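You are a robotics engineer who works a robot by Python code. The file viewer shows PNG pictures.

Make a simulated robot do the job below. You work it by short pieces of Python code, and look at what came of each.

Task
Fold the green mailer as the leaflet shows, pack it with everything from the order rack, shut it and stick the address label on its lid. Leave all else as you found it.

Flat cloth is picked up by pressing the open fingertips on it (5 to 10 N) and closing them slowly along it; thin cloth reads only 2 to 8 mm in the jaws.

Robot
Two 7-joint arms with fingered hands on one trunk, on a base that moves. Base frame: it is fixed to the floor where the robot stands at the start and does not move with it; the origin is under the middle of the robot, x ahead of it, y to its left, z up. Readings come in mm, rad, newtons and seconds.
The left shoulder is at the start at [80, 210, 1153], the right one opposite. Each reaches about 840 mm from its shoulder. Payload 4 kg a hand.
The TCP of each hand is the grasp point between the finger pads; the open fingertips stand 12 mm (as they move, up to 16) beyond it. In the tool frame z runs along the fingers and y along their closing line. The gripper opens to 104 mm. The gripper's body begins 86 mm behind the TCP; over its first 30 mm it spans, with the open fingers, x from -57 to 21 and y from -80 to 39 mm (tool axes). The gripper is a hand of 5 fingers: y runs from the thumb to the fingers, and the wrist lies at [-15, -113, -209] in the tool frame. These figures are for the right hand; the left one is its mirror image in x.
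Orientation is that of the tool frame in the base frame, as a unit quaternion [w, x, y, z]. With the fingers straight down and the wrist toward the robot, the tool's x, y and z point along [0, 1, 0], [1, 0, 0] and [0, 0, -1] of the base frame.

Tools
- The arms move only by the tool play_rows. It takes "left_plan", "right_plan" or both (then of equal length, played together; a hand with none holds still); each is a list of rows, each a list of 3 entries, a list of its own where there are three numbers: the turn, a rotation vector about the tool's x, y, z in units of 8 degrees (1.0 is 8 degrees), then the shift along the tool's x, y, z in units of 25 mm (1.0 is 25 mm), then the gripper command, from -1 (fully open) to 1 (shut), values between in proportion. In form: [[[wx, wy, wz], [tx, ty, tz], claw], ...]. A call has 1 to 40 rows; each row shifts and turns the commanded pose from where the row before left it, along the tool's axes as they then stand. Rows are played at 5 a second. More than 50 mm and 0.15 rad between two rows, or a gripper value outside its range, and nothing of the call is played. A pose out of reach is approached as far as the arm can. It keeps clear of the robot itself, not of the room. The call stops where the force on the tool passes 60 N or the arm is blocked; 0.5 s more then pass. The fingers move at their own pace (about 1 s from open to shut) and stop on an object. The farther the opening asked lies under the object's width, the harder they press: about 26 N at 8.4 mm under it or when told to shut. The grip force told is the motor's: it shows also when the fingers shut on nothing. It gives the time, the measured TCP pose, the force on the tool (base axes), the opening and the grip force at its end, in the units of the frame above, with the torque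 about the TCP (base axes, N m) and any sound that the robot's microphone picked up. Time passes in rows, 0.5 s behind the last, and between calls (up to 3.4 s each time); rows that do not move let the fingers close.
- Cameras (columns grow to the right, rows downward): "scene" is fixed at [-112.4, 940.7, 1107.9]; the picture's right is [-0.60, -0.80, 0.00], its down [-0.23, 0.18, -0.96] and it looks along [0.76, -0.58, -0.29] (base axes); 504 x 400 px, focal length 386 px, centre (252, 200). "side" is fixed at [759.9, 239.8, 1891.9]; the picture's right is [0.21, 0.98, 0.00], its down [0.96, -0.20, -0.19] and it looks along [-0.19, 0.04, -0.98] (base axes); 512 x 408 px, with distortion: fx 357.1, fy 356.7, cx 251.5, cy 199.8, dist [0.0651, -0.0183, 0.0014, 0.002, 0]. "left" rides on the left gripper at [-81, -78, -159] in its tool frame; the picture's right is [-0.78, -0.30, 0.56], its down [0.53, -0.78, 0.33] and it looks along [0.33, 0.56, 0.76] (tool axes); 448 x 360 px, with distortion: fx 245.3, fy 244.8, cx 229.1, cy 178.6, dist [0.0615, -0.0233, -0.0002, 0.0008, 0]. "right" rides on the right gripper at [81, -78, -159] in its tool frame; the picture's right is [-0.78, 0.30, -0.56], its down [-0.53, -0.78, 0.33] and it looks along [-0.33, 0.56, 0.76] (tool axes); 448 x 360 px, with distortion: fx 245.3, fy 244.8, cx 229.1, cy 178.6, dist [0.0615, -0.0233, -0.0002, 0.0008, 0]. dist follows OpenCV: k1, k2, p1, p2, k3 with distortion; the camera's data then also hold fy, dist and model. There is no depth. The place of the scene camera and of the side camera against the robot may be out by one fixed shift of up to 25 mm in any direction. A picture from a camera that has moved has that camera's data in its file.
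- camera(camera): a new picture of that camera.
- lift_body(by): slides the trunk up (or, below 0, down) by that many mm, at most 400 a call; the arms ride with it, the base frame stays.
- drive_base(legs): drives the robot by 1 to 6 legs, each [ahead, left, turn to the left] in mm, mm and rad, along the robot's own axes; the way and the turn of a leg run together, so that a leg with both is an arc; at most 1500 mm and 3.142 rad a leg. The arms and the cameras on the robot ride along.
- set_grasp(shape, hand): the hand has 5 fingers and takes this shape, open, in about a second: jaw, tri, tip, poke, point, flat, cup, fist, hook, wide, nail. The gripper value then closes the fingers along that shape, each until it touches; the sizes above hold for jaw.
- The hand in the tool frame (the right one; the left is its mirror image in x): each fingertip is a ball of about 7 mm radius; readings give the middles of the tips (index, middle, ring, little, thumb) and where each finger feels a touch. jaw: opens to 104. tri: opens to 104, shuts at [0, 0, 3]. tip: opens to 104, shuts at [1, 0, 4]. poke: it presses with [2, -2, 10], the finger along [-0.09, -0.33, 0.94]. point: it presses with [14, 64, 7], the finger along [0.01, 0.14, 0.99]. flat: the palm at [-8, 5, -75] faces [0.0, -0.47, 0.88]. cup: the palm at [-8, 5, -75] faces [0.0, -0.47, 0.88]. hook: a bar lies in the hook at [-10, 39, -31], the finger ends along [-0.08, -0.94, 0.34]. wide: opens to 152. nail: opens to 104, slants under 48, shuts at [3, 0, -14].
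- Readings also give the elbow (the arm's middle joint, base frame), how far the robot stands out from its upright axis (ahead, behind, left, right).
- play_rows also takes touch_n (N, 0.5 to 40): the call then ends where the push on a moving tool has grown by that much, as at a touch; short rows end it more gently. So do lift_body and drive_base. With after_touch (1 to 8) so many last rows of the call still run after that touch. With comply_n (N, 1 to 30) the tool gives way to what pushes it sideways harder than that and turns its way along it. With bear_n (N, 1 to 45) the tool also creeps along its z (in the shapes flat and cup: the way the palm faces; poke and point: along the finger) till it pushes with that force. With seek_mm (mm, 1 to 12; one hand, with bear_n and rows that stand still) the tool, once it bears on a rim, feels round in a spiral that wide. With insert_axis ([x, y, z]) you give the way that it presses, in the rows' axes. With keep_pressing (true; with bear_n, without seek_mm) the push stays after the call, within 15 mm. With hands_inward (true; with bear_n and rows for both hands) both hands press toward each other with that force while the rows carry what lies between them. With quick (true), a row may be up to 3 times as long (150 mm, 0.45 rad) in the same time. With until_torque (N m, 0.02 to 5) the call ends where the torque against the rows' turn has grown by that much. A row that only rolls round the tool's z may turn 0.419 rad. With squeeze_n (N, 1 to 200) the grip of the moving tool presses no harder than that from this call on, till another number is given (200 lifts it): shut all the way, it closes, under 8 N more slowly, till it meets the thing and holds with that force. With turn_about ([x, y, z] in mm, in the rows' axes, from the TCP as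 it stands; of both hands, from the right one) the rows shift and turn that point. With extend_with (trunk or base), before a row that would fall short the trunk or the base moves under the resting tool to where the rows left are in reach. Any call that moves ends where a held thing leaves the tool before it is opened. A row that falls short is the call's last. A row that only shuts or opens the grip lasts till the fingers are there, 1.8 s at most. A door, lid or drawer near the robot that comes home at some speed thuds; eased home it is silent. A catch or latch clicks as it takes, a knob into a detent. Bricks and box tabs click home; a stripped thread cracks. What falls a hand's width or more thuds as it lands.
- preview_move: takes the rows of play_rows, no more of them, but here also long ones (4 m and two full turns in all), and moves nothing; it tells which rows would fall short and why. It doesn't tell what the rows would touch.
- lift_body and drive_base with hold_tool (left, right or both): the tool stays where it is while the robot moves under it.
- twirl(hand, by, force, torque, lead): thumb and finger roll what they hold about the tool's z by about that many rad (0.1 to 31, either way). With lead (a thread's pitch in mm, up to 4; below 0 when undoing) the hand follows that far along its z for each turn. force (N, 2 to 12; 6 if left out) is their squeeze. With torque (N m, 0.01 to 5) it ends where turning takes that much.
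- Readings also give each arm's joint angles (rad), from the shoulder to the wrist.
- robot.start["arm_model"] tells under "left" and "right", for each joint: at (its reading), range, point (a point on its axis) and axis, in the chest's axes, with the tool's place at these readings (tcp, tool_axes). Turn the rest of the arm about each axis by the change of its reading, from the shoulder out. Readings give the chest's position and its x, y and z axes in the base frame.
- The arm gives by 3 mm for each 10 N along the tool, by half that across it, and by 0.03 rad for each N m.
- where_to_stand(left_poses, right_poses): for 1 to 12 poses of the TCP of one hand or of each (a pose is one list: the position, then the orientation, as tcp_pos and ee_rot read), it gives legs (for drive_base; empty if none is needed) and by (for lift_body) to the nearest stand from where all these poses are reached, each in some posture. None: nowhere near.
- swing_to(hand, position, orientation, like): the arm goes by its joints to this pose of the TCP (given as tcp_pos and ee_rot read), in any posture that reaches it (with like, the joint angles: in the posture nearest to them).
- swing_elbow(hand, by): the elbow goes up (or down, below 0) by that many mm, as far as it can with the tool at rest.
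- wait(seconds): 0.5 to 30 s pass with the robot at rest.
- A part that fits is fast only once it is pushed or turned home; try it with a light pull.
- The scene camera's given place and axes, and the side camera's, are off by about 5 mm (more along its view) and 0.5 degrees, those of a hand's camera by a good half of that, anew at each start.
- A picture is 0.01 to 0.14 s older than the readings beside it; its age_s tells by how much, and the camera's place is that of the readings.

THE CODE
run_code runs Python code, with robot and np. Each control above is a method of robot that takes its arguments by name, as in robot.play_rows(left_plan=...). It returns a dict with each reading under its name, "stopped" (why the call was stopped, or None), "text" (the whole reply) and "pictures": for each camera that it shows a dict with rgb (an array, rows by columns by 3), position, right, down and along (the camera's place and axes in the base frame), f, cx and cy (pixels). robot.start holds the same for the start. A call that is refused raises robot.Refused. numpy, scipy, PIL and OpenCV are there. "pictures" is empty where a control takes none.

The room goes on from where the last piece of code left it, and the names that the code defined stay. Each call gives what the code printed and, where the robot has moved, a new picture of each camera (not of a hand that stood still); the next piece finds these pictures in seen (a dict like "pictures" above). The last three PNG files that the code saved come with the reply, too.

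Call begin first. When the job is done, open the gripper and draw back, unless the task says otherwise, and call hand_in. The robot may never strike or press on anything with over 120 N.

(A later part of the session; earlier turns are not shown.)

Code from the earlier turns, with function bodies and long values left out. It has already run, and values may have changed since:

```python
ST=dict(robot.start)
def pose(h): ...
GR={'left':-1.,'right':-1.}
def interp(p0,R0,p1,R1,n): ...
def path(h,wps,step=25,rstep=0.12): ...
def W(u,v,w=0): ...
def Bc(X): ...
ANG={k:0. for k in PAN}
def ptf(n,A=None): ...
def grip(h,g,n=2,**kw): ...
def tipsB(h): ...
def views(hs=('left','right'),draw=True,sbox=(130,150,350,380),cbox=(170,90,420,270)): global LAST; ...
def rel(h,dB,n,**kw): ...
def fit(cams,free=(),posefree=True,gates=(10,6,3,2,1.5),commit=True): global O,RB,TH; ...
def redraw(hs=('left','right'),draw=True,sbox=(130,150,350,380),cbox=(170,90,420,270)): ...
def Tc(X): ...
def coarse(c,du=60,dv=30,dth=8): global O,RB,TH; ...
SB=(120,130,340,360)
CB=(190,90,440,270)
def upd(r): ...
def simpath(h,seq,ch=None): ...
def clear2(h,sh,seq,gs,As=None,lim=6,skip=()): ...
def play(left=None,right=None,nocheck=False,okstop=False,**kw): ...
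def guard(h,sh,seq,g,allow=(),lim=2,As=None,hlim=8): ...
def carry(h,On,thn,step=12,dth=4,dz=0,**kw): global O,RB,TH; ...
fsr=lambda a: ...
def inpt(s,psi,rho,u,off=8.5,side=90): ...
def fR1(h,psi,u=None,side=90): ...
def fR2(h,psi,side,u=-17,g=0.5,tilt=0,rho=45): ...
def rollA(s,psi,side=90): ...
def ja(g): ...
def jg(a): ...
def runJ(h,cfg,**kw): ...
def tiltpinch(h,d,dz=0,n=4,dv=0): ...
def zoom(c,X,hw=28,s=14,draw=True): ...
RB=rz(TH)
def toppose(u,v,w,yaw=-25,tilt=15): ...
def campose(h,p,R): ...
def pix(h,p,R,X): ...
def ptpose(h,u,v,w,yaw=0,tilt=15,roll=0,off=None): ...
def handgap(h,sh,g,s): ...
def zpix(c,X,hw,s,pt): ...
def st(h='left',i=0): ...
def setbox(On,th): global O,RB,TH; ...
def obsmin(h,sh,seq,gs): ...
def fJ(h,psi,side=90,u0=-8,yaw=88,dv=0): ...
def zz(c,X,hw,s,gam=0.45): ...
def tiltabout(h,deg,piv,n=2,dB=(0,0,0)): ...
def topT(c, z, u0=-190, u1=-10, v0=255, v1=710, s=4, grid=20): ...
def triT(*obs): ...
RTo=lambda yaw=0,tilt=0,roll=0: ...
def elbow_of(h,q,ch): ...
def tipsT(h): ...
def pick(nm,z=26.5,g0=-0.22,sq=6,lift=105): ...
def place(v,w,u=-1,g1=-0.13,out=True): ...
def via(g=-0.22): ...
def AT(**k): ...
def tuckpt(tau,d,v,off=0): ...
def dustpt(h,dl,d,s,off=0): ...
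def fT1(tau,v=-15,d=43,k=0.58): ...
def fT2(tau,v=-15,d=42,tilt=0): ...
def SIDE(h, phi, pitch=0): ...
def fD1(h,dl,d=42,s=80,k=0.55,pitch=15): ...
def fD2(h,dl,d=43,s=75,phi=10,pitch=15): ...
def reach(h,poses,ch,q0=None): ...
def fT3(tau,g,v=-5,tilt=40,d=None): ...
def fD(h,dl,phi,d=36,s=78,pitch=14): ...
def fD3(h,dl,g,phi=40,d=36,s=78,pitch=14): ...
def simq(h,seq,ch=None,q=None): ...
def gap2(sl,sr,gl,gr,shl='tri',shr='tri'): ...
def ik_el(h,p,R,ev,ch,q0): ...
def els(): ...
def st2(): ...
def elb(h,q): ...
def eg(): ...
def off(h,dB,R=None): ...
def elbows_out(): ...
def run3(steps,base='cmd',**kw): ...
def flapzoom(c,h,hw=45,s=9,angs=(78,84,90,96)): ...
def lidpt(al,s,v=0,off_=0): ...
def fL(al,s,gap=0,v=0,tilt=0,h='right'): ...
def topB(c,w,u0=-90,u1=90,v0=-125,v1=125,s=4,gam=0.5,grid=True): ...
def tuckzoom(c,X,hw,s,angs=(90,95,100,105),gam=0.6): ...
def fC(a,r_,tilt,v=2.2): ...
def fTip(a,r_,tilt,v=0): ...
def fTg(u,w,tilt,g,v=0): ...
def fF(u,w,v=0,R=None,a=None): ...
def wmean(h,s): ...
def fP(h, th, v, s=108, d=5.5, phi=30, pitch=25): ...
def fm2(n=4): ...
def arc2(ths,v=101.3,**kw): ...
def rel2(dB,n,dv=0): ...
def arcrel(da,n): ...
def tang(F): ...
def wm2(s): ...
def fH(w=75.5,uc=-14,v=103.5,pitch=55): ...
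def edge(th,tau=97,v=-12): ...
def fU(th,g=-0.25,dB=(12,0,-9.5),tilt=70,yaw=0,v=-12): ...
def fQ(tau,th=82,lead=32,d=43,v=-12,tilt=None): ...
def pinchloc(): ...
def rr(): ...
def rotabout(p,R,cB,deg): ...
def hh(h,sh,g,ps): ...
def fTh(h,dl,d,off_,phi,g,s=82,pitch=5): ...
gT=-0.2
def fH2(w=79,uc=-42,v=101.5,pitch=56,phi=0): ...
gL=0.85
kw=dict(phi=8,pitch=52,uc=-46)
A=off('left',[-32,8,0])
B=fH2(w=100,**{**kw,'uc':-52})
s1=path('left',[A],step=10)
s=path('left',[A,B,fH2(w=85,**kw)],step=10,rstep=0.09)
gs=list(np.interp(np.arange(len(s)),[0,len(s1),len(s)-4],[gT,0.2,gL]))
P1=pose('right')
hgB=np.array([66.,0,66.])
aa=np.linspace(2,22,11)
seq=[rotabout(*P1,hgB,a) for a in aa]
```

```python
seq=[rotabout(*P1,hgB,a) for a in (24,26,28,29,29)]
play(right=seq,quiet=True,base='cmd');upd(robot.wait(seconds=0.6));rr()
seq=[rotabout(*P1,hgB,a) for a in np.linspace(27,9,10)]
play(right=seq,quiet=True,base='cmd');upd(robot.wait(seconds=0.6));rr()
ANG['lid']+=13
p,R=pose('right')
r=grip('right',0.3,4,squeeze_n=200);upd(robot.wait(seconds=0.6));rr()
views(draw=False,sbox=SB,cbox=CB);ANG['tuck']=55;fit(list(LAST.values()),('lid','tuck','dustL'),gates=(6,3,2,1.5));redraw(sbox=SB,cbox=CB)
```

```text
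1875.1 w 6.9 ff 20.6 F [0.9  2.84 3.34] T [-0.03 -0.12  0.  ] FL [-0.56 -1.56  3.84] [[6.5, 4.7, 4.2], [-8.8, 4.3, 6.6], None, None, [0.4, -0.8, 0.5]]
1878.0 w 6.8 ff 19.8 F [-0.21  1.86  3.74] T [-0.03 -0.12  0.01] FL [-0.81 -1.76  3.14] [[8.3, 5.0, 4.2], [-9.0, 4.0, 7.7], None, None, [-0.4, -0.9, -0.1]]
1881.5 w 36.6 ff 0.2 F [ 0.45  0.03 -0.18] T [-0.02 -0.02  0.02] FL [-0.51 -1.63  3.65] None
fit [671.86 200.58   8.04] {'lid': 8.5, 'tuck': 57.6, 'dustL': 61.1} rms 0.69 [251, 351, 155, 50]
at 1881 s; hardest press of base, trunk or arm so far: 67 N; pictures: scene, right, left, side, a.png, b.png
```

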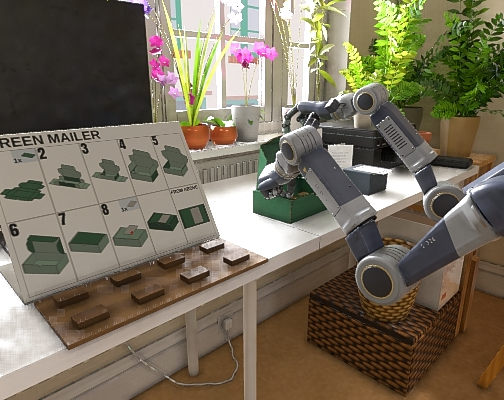

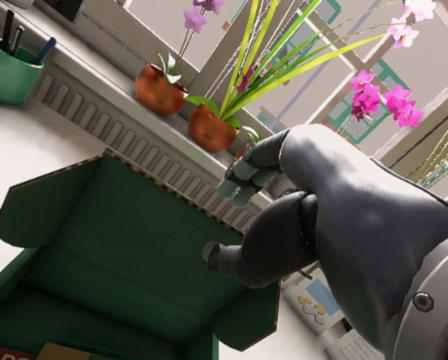

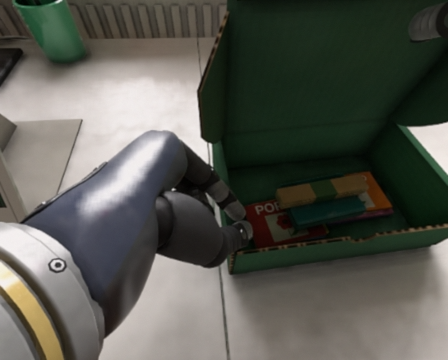

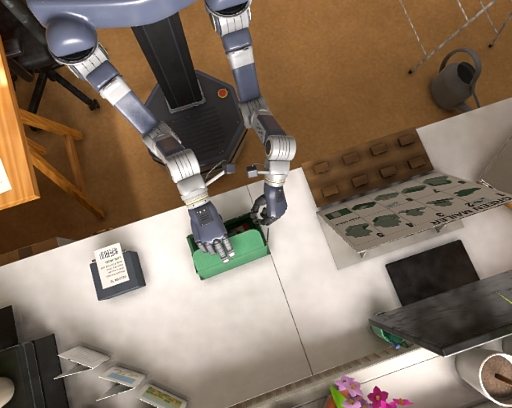

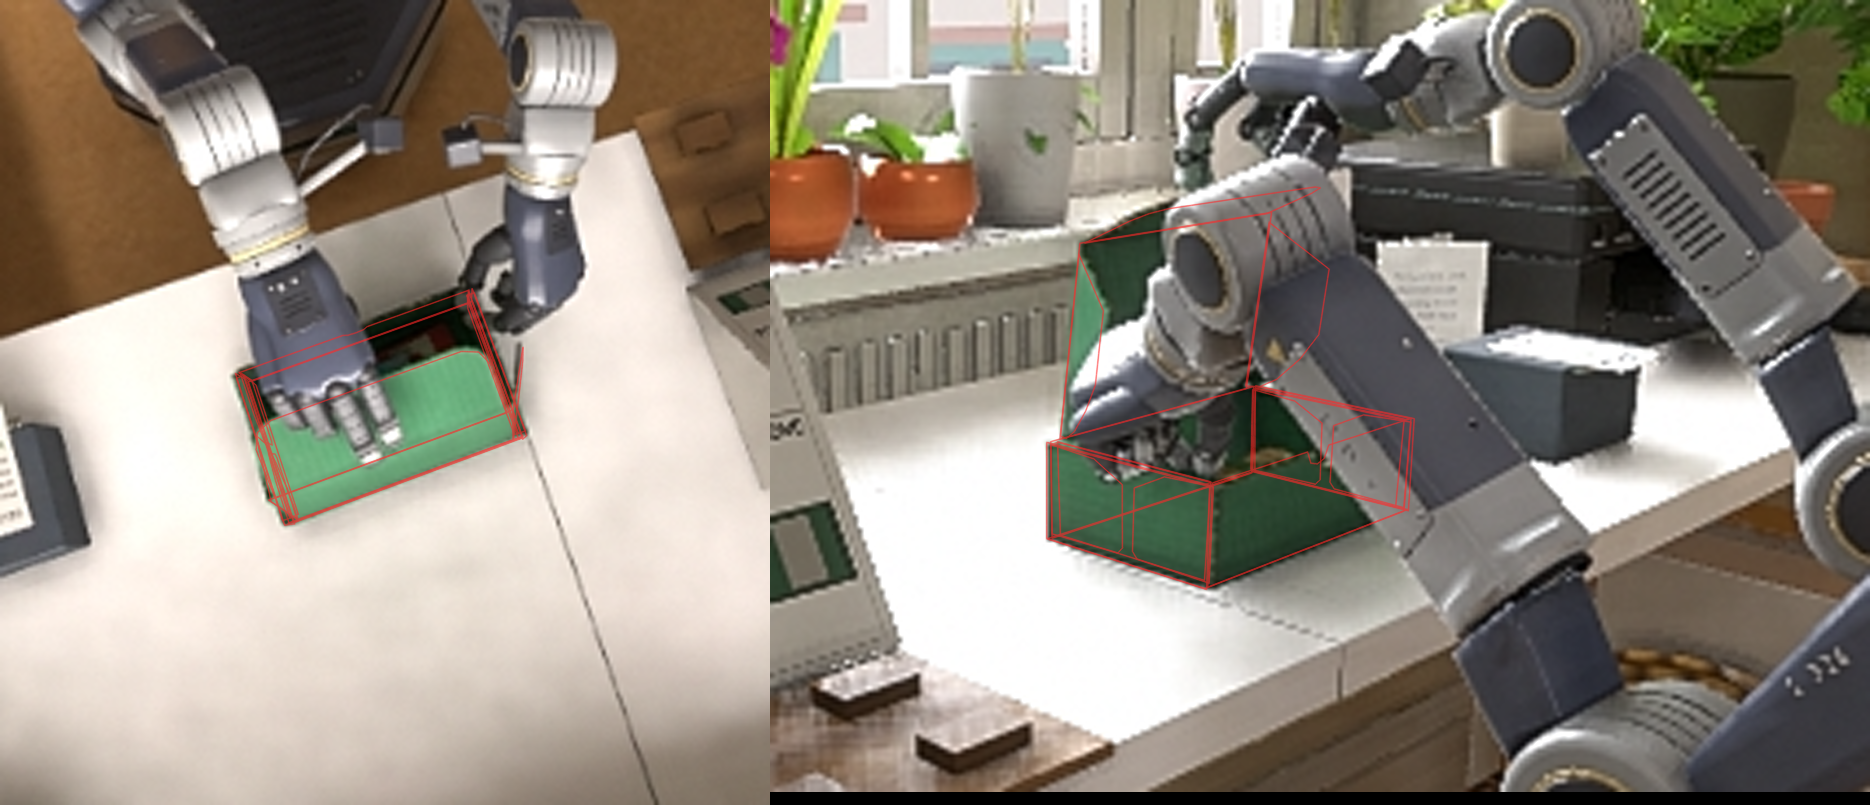

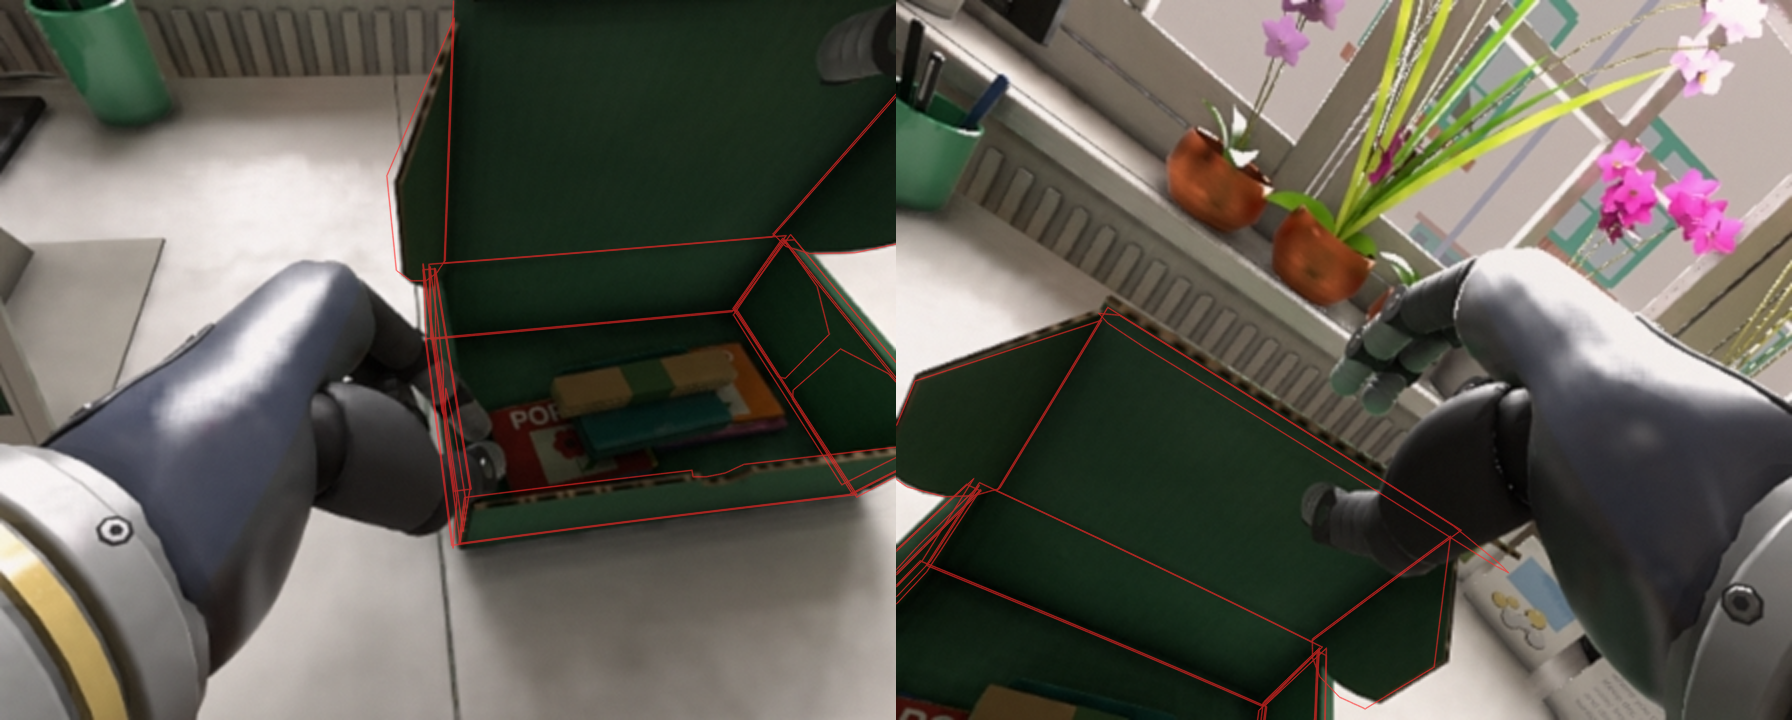

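```python
ANG.update(dustL=63,tuck=56)
gR=0.15
for phi in (50,60,70):
    for d in (36,42):
        ps=fD('right',91,phi,d=d,s=82,pitch=10);print(phi,d,hh('right','tri',gR,ps),clear2('right','tri',[ps],[gR],lim=10))
A=off('right',[-45,-5,12]);C=fD('right',91,62,d=95,s=86,pitch=10)
B=(W(-65,-75,190),interp(*A,*C,2)[0][1])
s=path('right',[A,B,C],step=14,rstep=0.1)
guard('right','tri',s,0.3,lim=1);print(len(s),simpath('right',s)[:3])
```

```text
50 36 (175.5, 'thumbtip', 'tip0') {}
50 42 (174.0, 'thumbtip', 'tip0') {}
60 36 (170.7, 'thumb', 'tip0') {}
60 42 (169.6, 'thumb', 'tip0') {}
70 36 (140.1, 'wrist', 'cam') {}
70 42 (142.7, 'wrist', 'cam') {}
clear right {}
  hands (28.9, 'cam', 'cam', 0)
20 (np.float64(-0.7500080794529298), np.float64(0.7412363804644635), np.float64(0.0812686015898101))
at 1881 s; hardest press of base, trunk or arm so far: 67 N; pictures: none, as the robot has not moved
```

```python
play(right=s,quiet=True);grip('right',gR,2);eg()
views(draw=False,sbox=SB,cbox=CB);fit(list(LAST.values()),('lid','tuck','dustL','dustR'),gates=(6,3,2,1.5));redraw(sbox=SB,cbox=CB)
```

```text
elbows [[284.0, 216.0, -214.0], [176.0, -97.0, -263.0]] j6 -1.464 -0.754
 elbow gap 335.0
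fit [674.01 197.75   7.32] {'lid': 8.7, 'tuck': 56.2, 'dustL': 57.0, 'dustR': 90.8} rms 0.72 [227, 330, 200, 77]
at 1887 s; hardest press of base, trunk or arm so far: 67 N; pictures: scene, right, side, a.png, b.png
```

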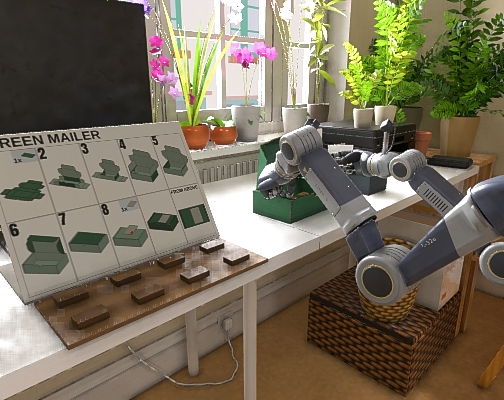

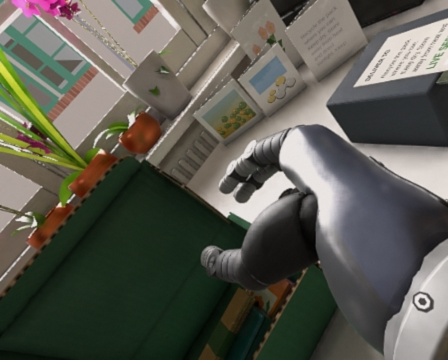

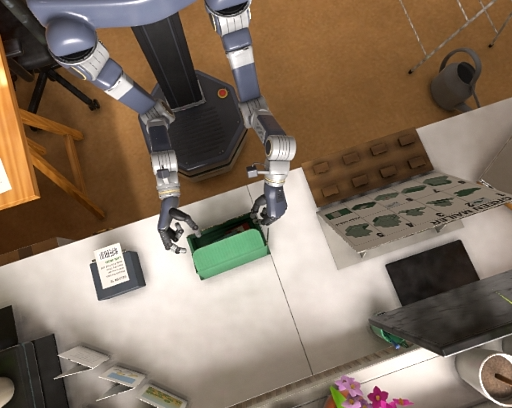

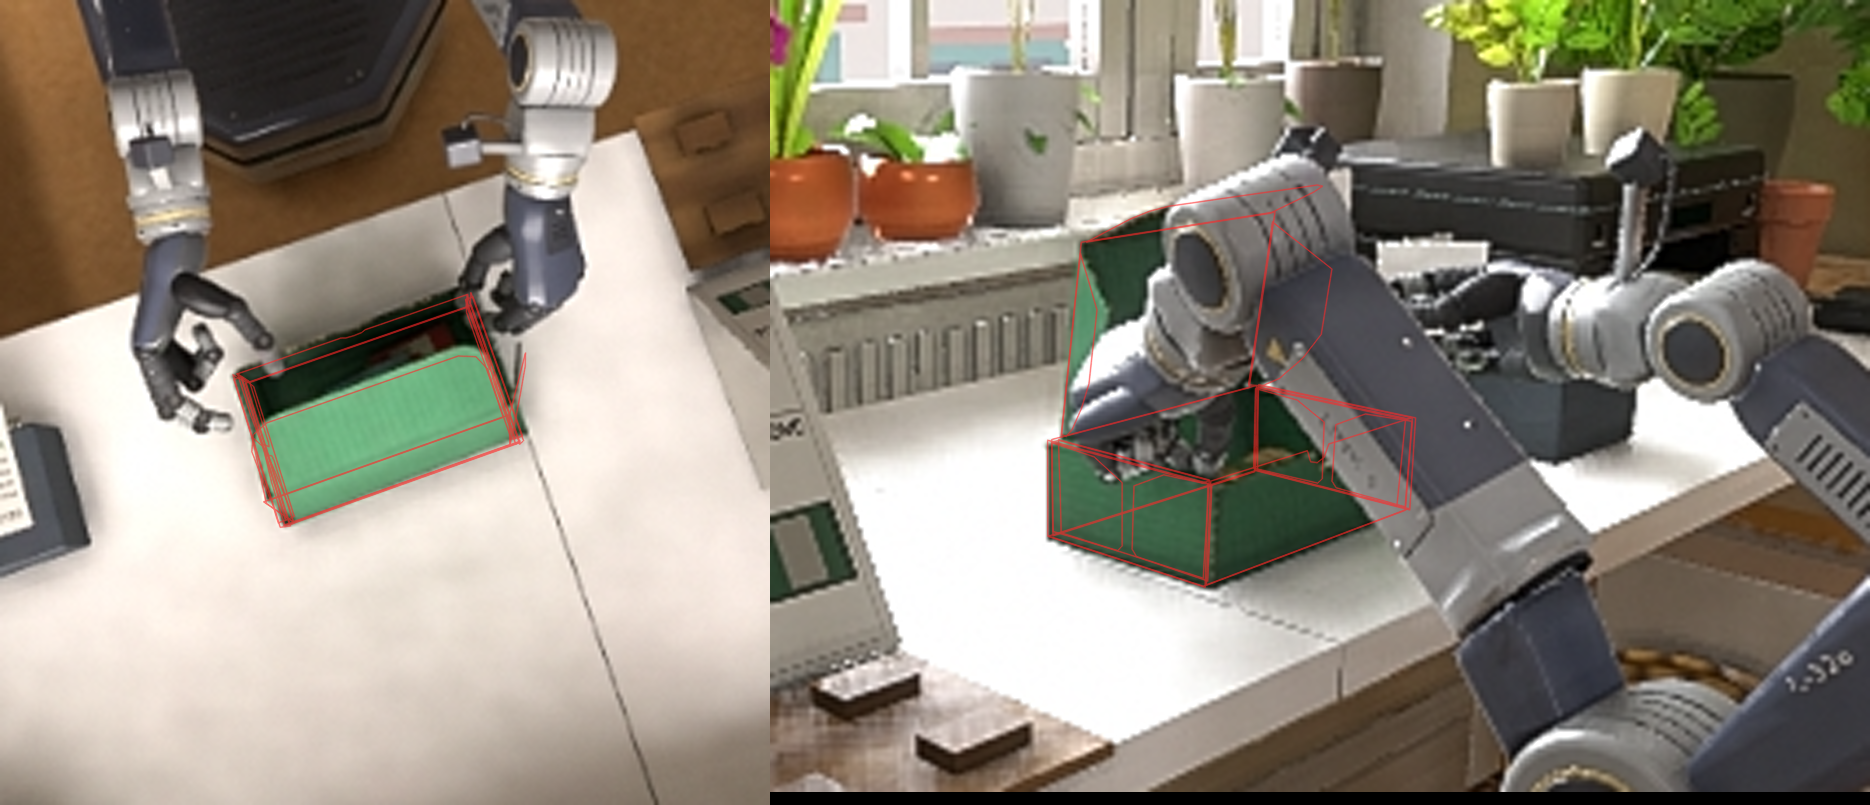

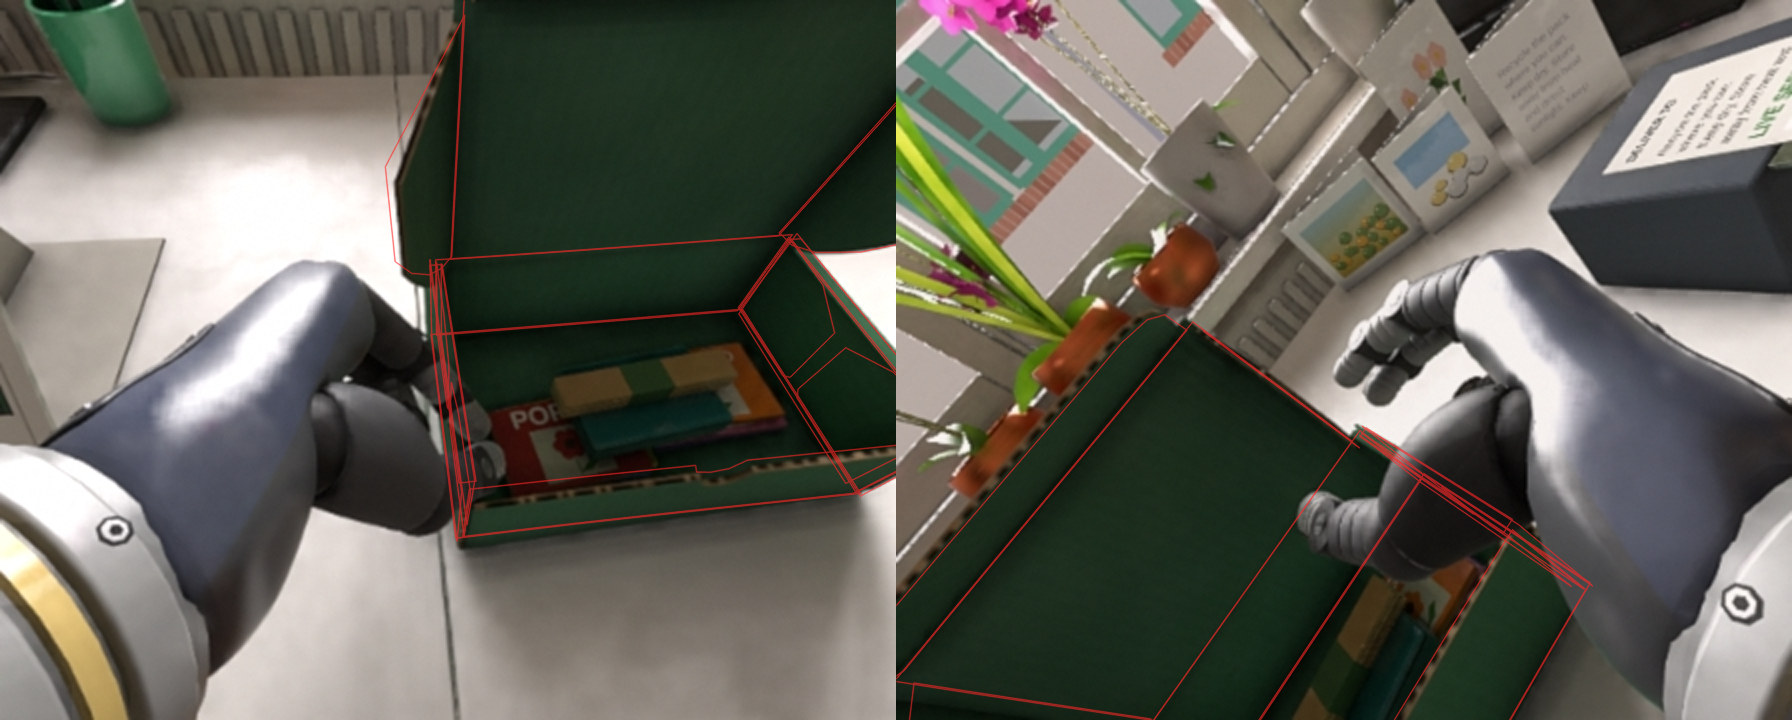

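```python
setbox((672.3,198.8,734.4),8.5);ANG.update(dustL=63,dustR=91)
s=path('right',[fD('right',91,64,d=36,s=82,pitch=10)],step=10)
guard('right','tri',s,gR,lim=1);play(right=s,quiet=True)
gs=list(np.linspace(gR,1,7)[1:]);play(right=[s[-1]]*6,gr=gs,quiet=True,squeeze_n=18);upd(robot.wait(seconds=1));rr();st2()
views(sbox=SB,cbox=CB)
```

```text
clear right {}
  hands (162.7, 'cam', 'cam', 5)
STOPPED stopped in row 6 (left hand): the held thing left the tool; the commanded pose is now the measured one
Traceback (most recent call last):
  File "code297", line 4, in <module>
    gs=list(np.linspace(gR,1,7)[1:]);play(right=[s[-1]]*6,gr=gs,quiet=True,squeeze_n=18);upd(robot.wait(seconds=1));rr();st2()
                                     ~~~~^^^^^^^^^^^^^^^^^^^^^^^^^^^^^^^^^^^^^^^^^^^^^^^
  File "code94", line 5, in play
    print('STOPPED',r['stopped']);raise Halt()
                                  ^^^^^^^^^^^^
Halt
at 1892 s; hardest press of base, trunk or arm so far: 67 N; pictures: scene, right, side
```

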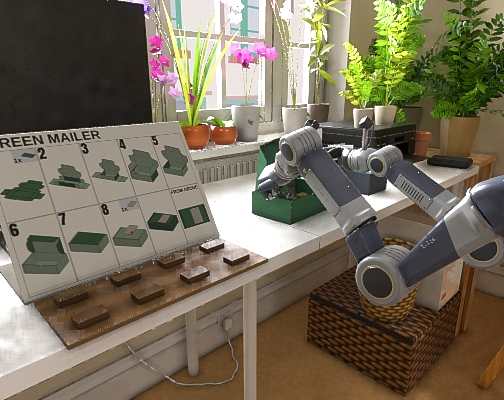

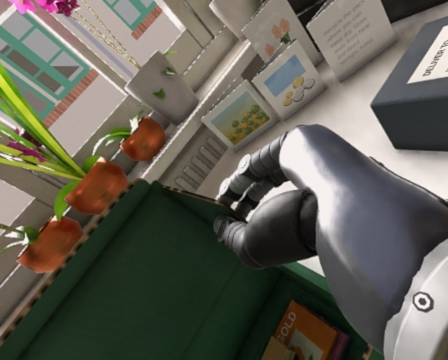

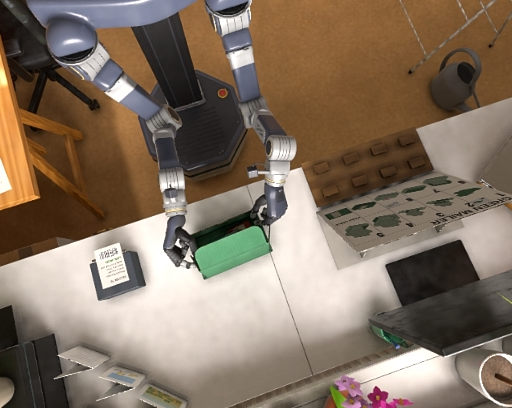

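```python
upd(robot.wait(seconds=1));rr();st2();print(GR,ST['left_width'],ST['left_finger_force'])
ANG['dustR']=78
views(draw=False,sbox=SB,cbox=CB);coarse(LAST['side'],12,6,3);fit(list(LAST.values()),('lid','dustR'),gates=(6,3,2,1.5));redraw(sbox=SB,cbox=CB)
```

```text
1893.3 w 6.6 ff 17.9 F [ 0.26 -0.69  0.34] T [-0.04 -0.   -0.07] FL [ 0.06 -0.03 -0.04] [[7.4, 3.6, 4.3], [-10.1, 3.8, 3.6], None, None, [-0.3, 0.4, 0.0]]
left [-48.3 103.6  74.9] [[-36.9, 102.6, 72.1], [-58.5, 137.6, 107.2], [-58.6, 100.1, 72.3]] F [ 0.9 -0.2  0.3] None
right [ 16.6 -95.6 142.5] [[25.3, -101.2, 150.5], [20.5, -102.3, 131.8], [15.2, -90.5, 141.9]] F [-0.3 -1.   0.8] [[7.4, 3.6, 4.3], [-10.1, 3.8, 3.6], None, None, [-0.3, 0.4, 0.0]]
{'left': 0.85, 'right': np.float64(1.0)} 6.4 0.0
fit [668.5  204.23   6.87] {'lid': 7.6, 'dustR': 80.0} rms 0.75 [186, 318, 135, 4]
at 1893 s; hardest press of base, trunk or arm so far: 67 N; pictures: scene, side, a.png, b.png
```

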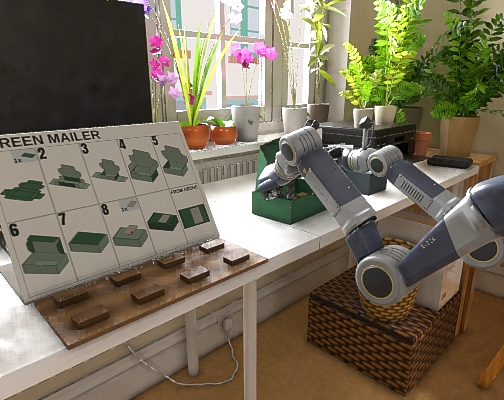

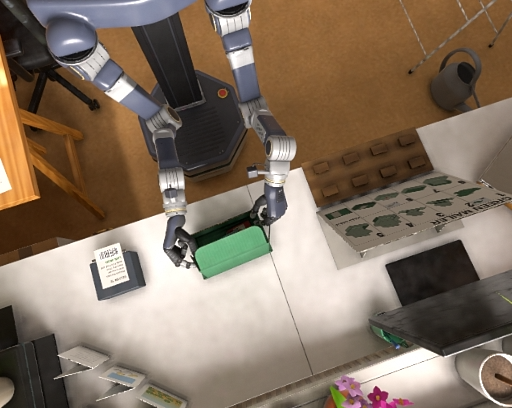

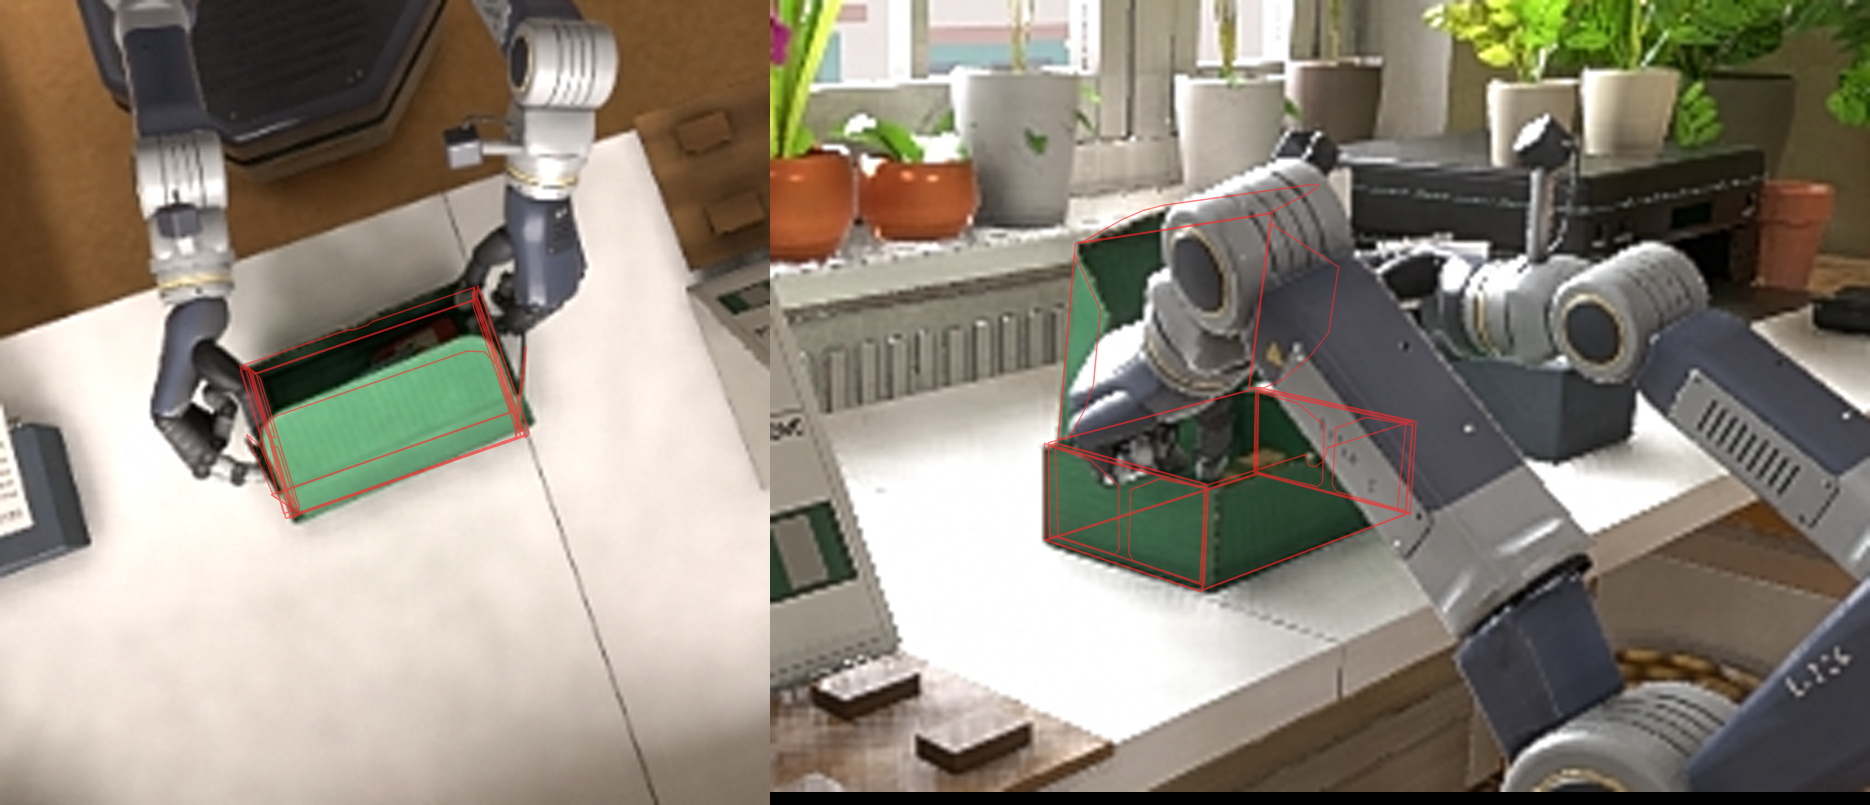

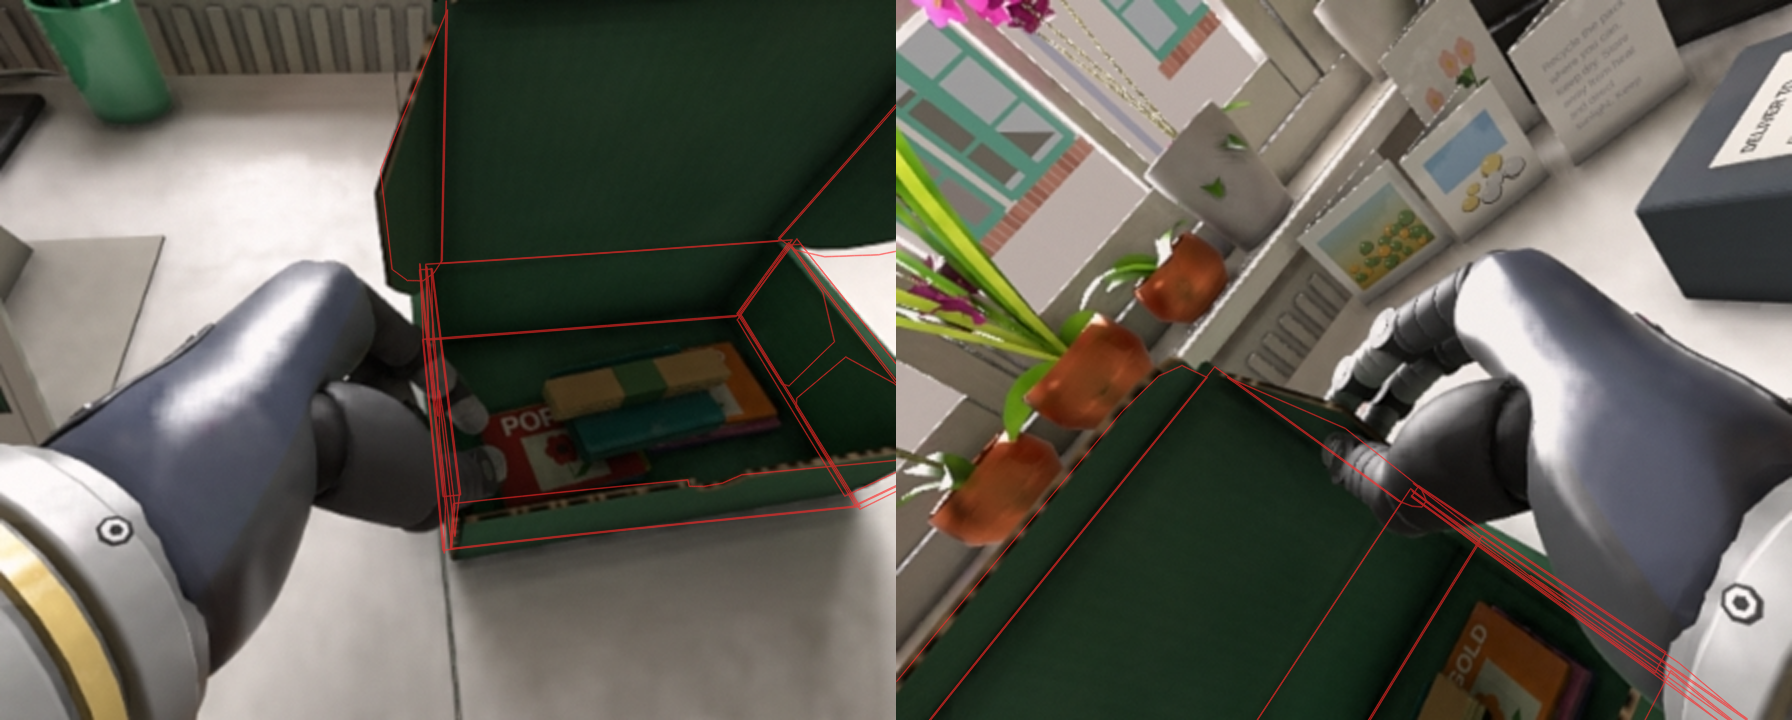

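```python
def carry(ps,n,A0,A1):
    R0,t0=ptf(n,A0);R1,t1=ptf(n,A1);M=R1@R0.T
    p=Bc(ps[0]);return (W(*(M@(p-t0)+t1)),RB@M@RB.T@ps[1])
ANG['dustR']=80;ANG['lid']=8.5
P2=pose('right');A0=dict(ANG)
dls=np.linspace(77,46,9);s=[carry(P2,'dustR',A0,AT(dustR=d)) for d in dls]
guard('right','tri',s,1,allow=('dustR',),As=[AT(dustR=d) for d in dls]);print(simpath('right',s)[:3], Tc(s[-1][0]))
play(right=s[:5],quiet=True,okstop=True);upd(robot.wait(seconds=0.6));rr()
play(right=s[5:],quiet=True,okstop=True,base='cmd');upd(robot.wait(seconds=1));rr()
ANG['dustR']=48
views(draw=False,sbox=SB,cbox=CB);coarse(LAST['side'],12,6,3);fit(list(LAST.values()),('lid','dustR'),gates=(6,3,2,1.5));redraw(sbox=SB,cbox=CB)
```

```text
clear right {('tip0', 'dustR'): (-3.1, 0), ('tip1', 'dustR'): (-2.4, 0), ('thumb', 'dustR'): (0.1, 0), ('thumbtip', 'dustR'): (-1.0, 0)}
  hands (171.5, 'cam', 'cam', 0)
(np.float64(-0.6503727381262081), np.float64(1.061213018342651), np.float64(0.13698694295912892)) [  27.96 -140.17  143.67]
1895.2 w 6.5 ff 18.0 F [ 0.63 -0.58  0.22] T [-0.01 -0.03 -0.03] FL [0.08 0.28 0.  ] [[7.1, 3.6, 3.8], [-10.2, 3.7, 5.0], None, None, [-0.5, 0.2, 0.1]]
1897.3 w 6.5 ff 17.7 F [ 0.29 -0.03  0.2 ] T [ 0.03 -0.03 -0.1 ] FL [-0.02 -0.04  0.18] [[8.6, 4.4, 4.1], [-9.8, 3.5, 3.5], None, None, [-0.8, -0.4, 0.0]]
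fit [667.92 204.32  10.49] {'lid': 8.6, 'dustR': 48.4} rms 0.69 [214, 326, 206, 196]
at 1897 s; hardest press of base, trunk or arm so far: 67 N; pictures: scene, right, side, a.png, b.png
```

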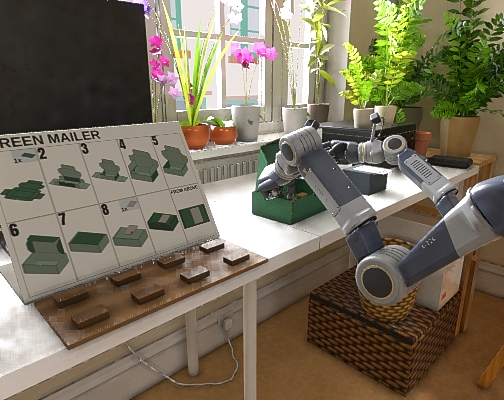

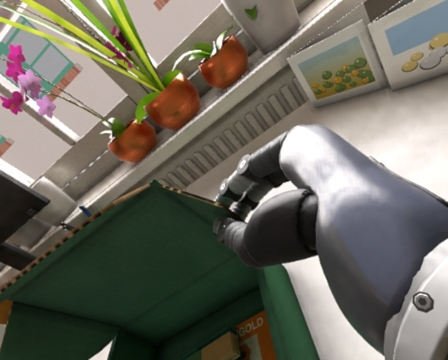

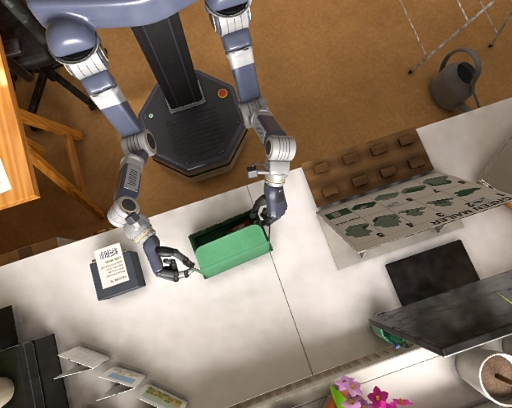

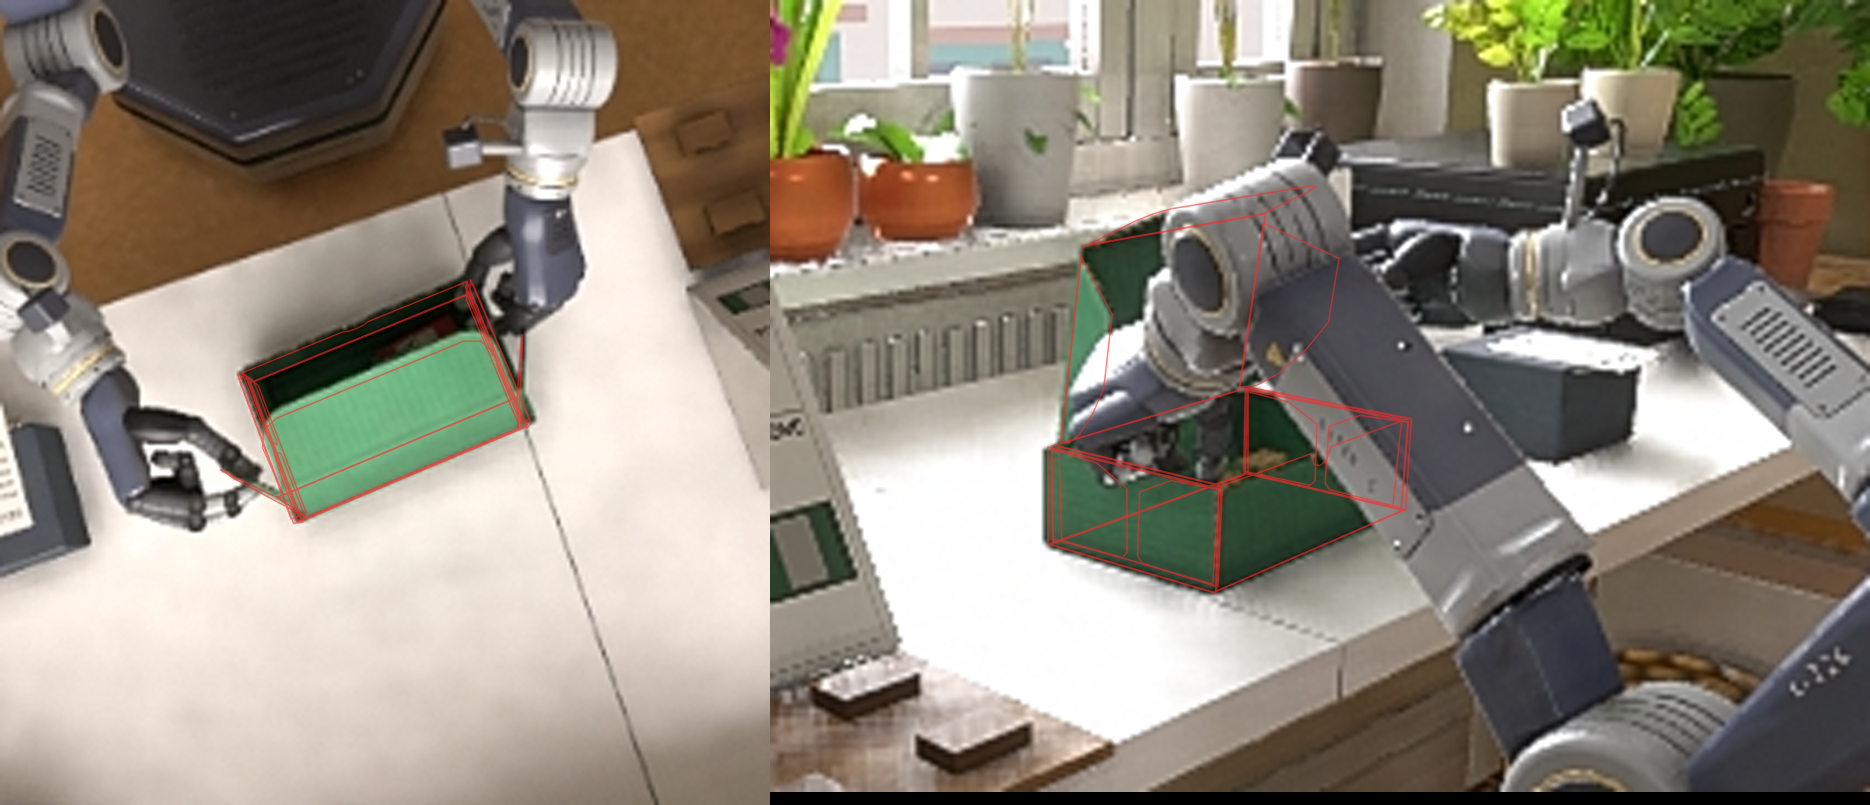

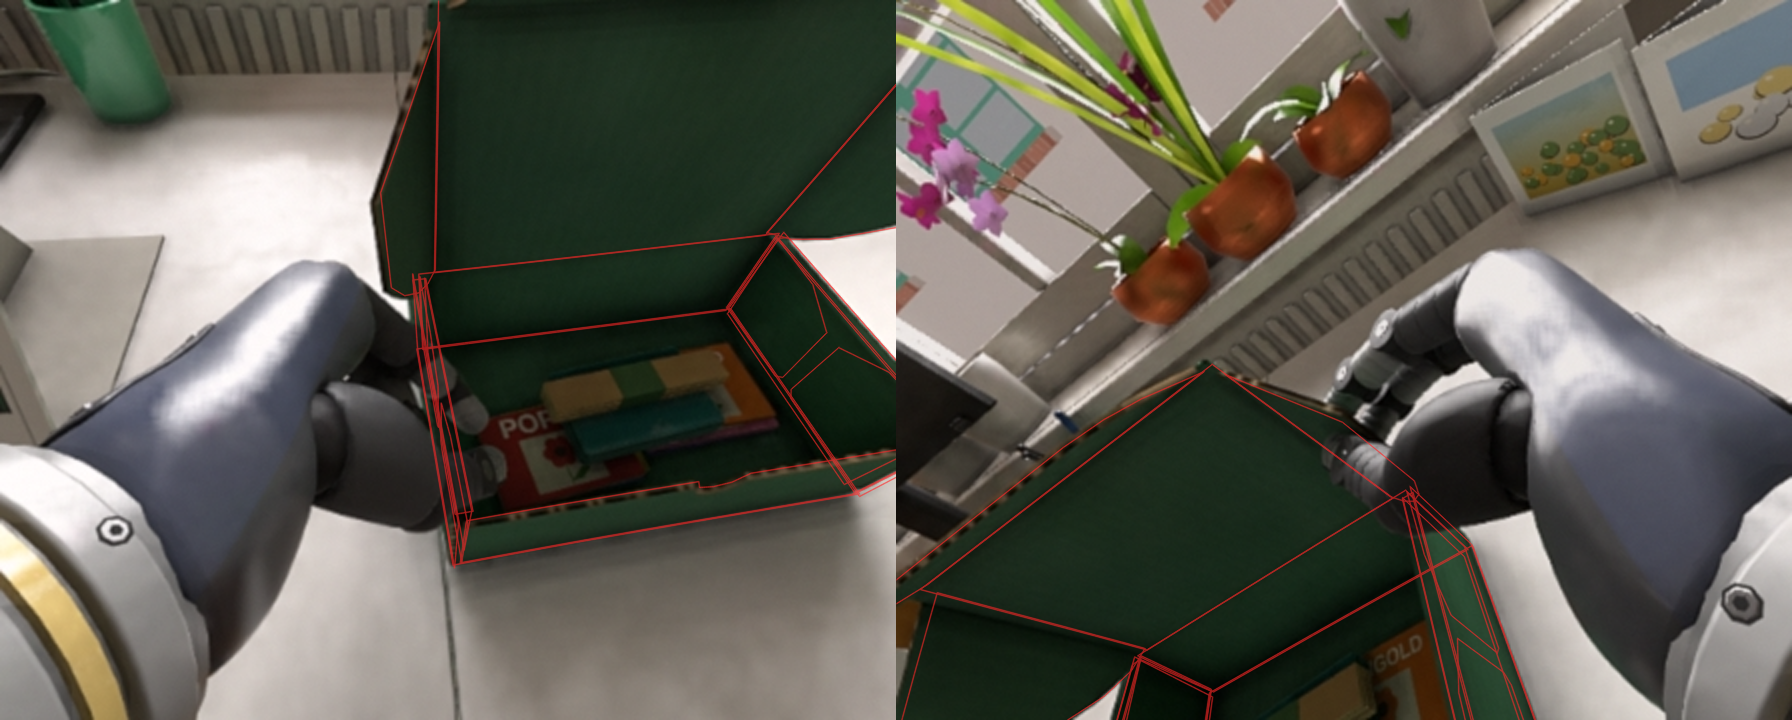

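```python
setbox((667.5,205,734.4),10.3)
P3=pose('right');A0=dict(ANG)
s=[carry(P3,'dustR',A0,AT(dustR=d)) for d in (52,56,60,63)]
play(right=s,quiet=True,okstop=True);ANG['dustR']=62
grip('right',0.2,4,squeeze_n=200)
p,R=pose('right');dirB=dustpt('right',62,100,82)-dustpt('right',62,36,82)
s=path('right',[off('right',dirB*0.75+[0,-8,10])],step=12);guard('right','tri',s,0.2,lim=-1)
play(right=s,quiet=True)
s=path('left',[off('left',[0,0,16]),off('left',[-25,25,40])],step=10);guard('left','tip',s,gL,lim=-3)
play(left=s,quiet=True)
views(draw=False,sbox=SB,cbox=CB);fit(list(LAST.values()),('lid','tuck','dustL','dustR'),gates=(6,3,2,1.5));redraw(sbox=SB,cbox=CB)
```

```text
clear right {}
  hands (190.6, 'thumbtip', 'tip0', 0)
clear left {}
  hands (208.4, 'thumbtip', 'thumbtip', 1)
fit [666.97 204.13  10.62] {'lid': 6.8, 'tuck': 63.8, 'dustL': 60.8, 'dustR': 68.1} rms 0.69 [223, 327, 352, 211]
at 1903 s; hardest press of base, trunk or arm so far: 67 N; pictures: scene, right, left, side, a.png, b.png
```

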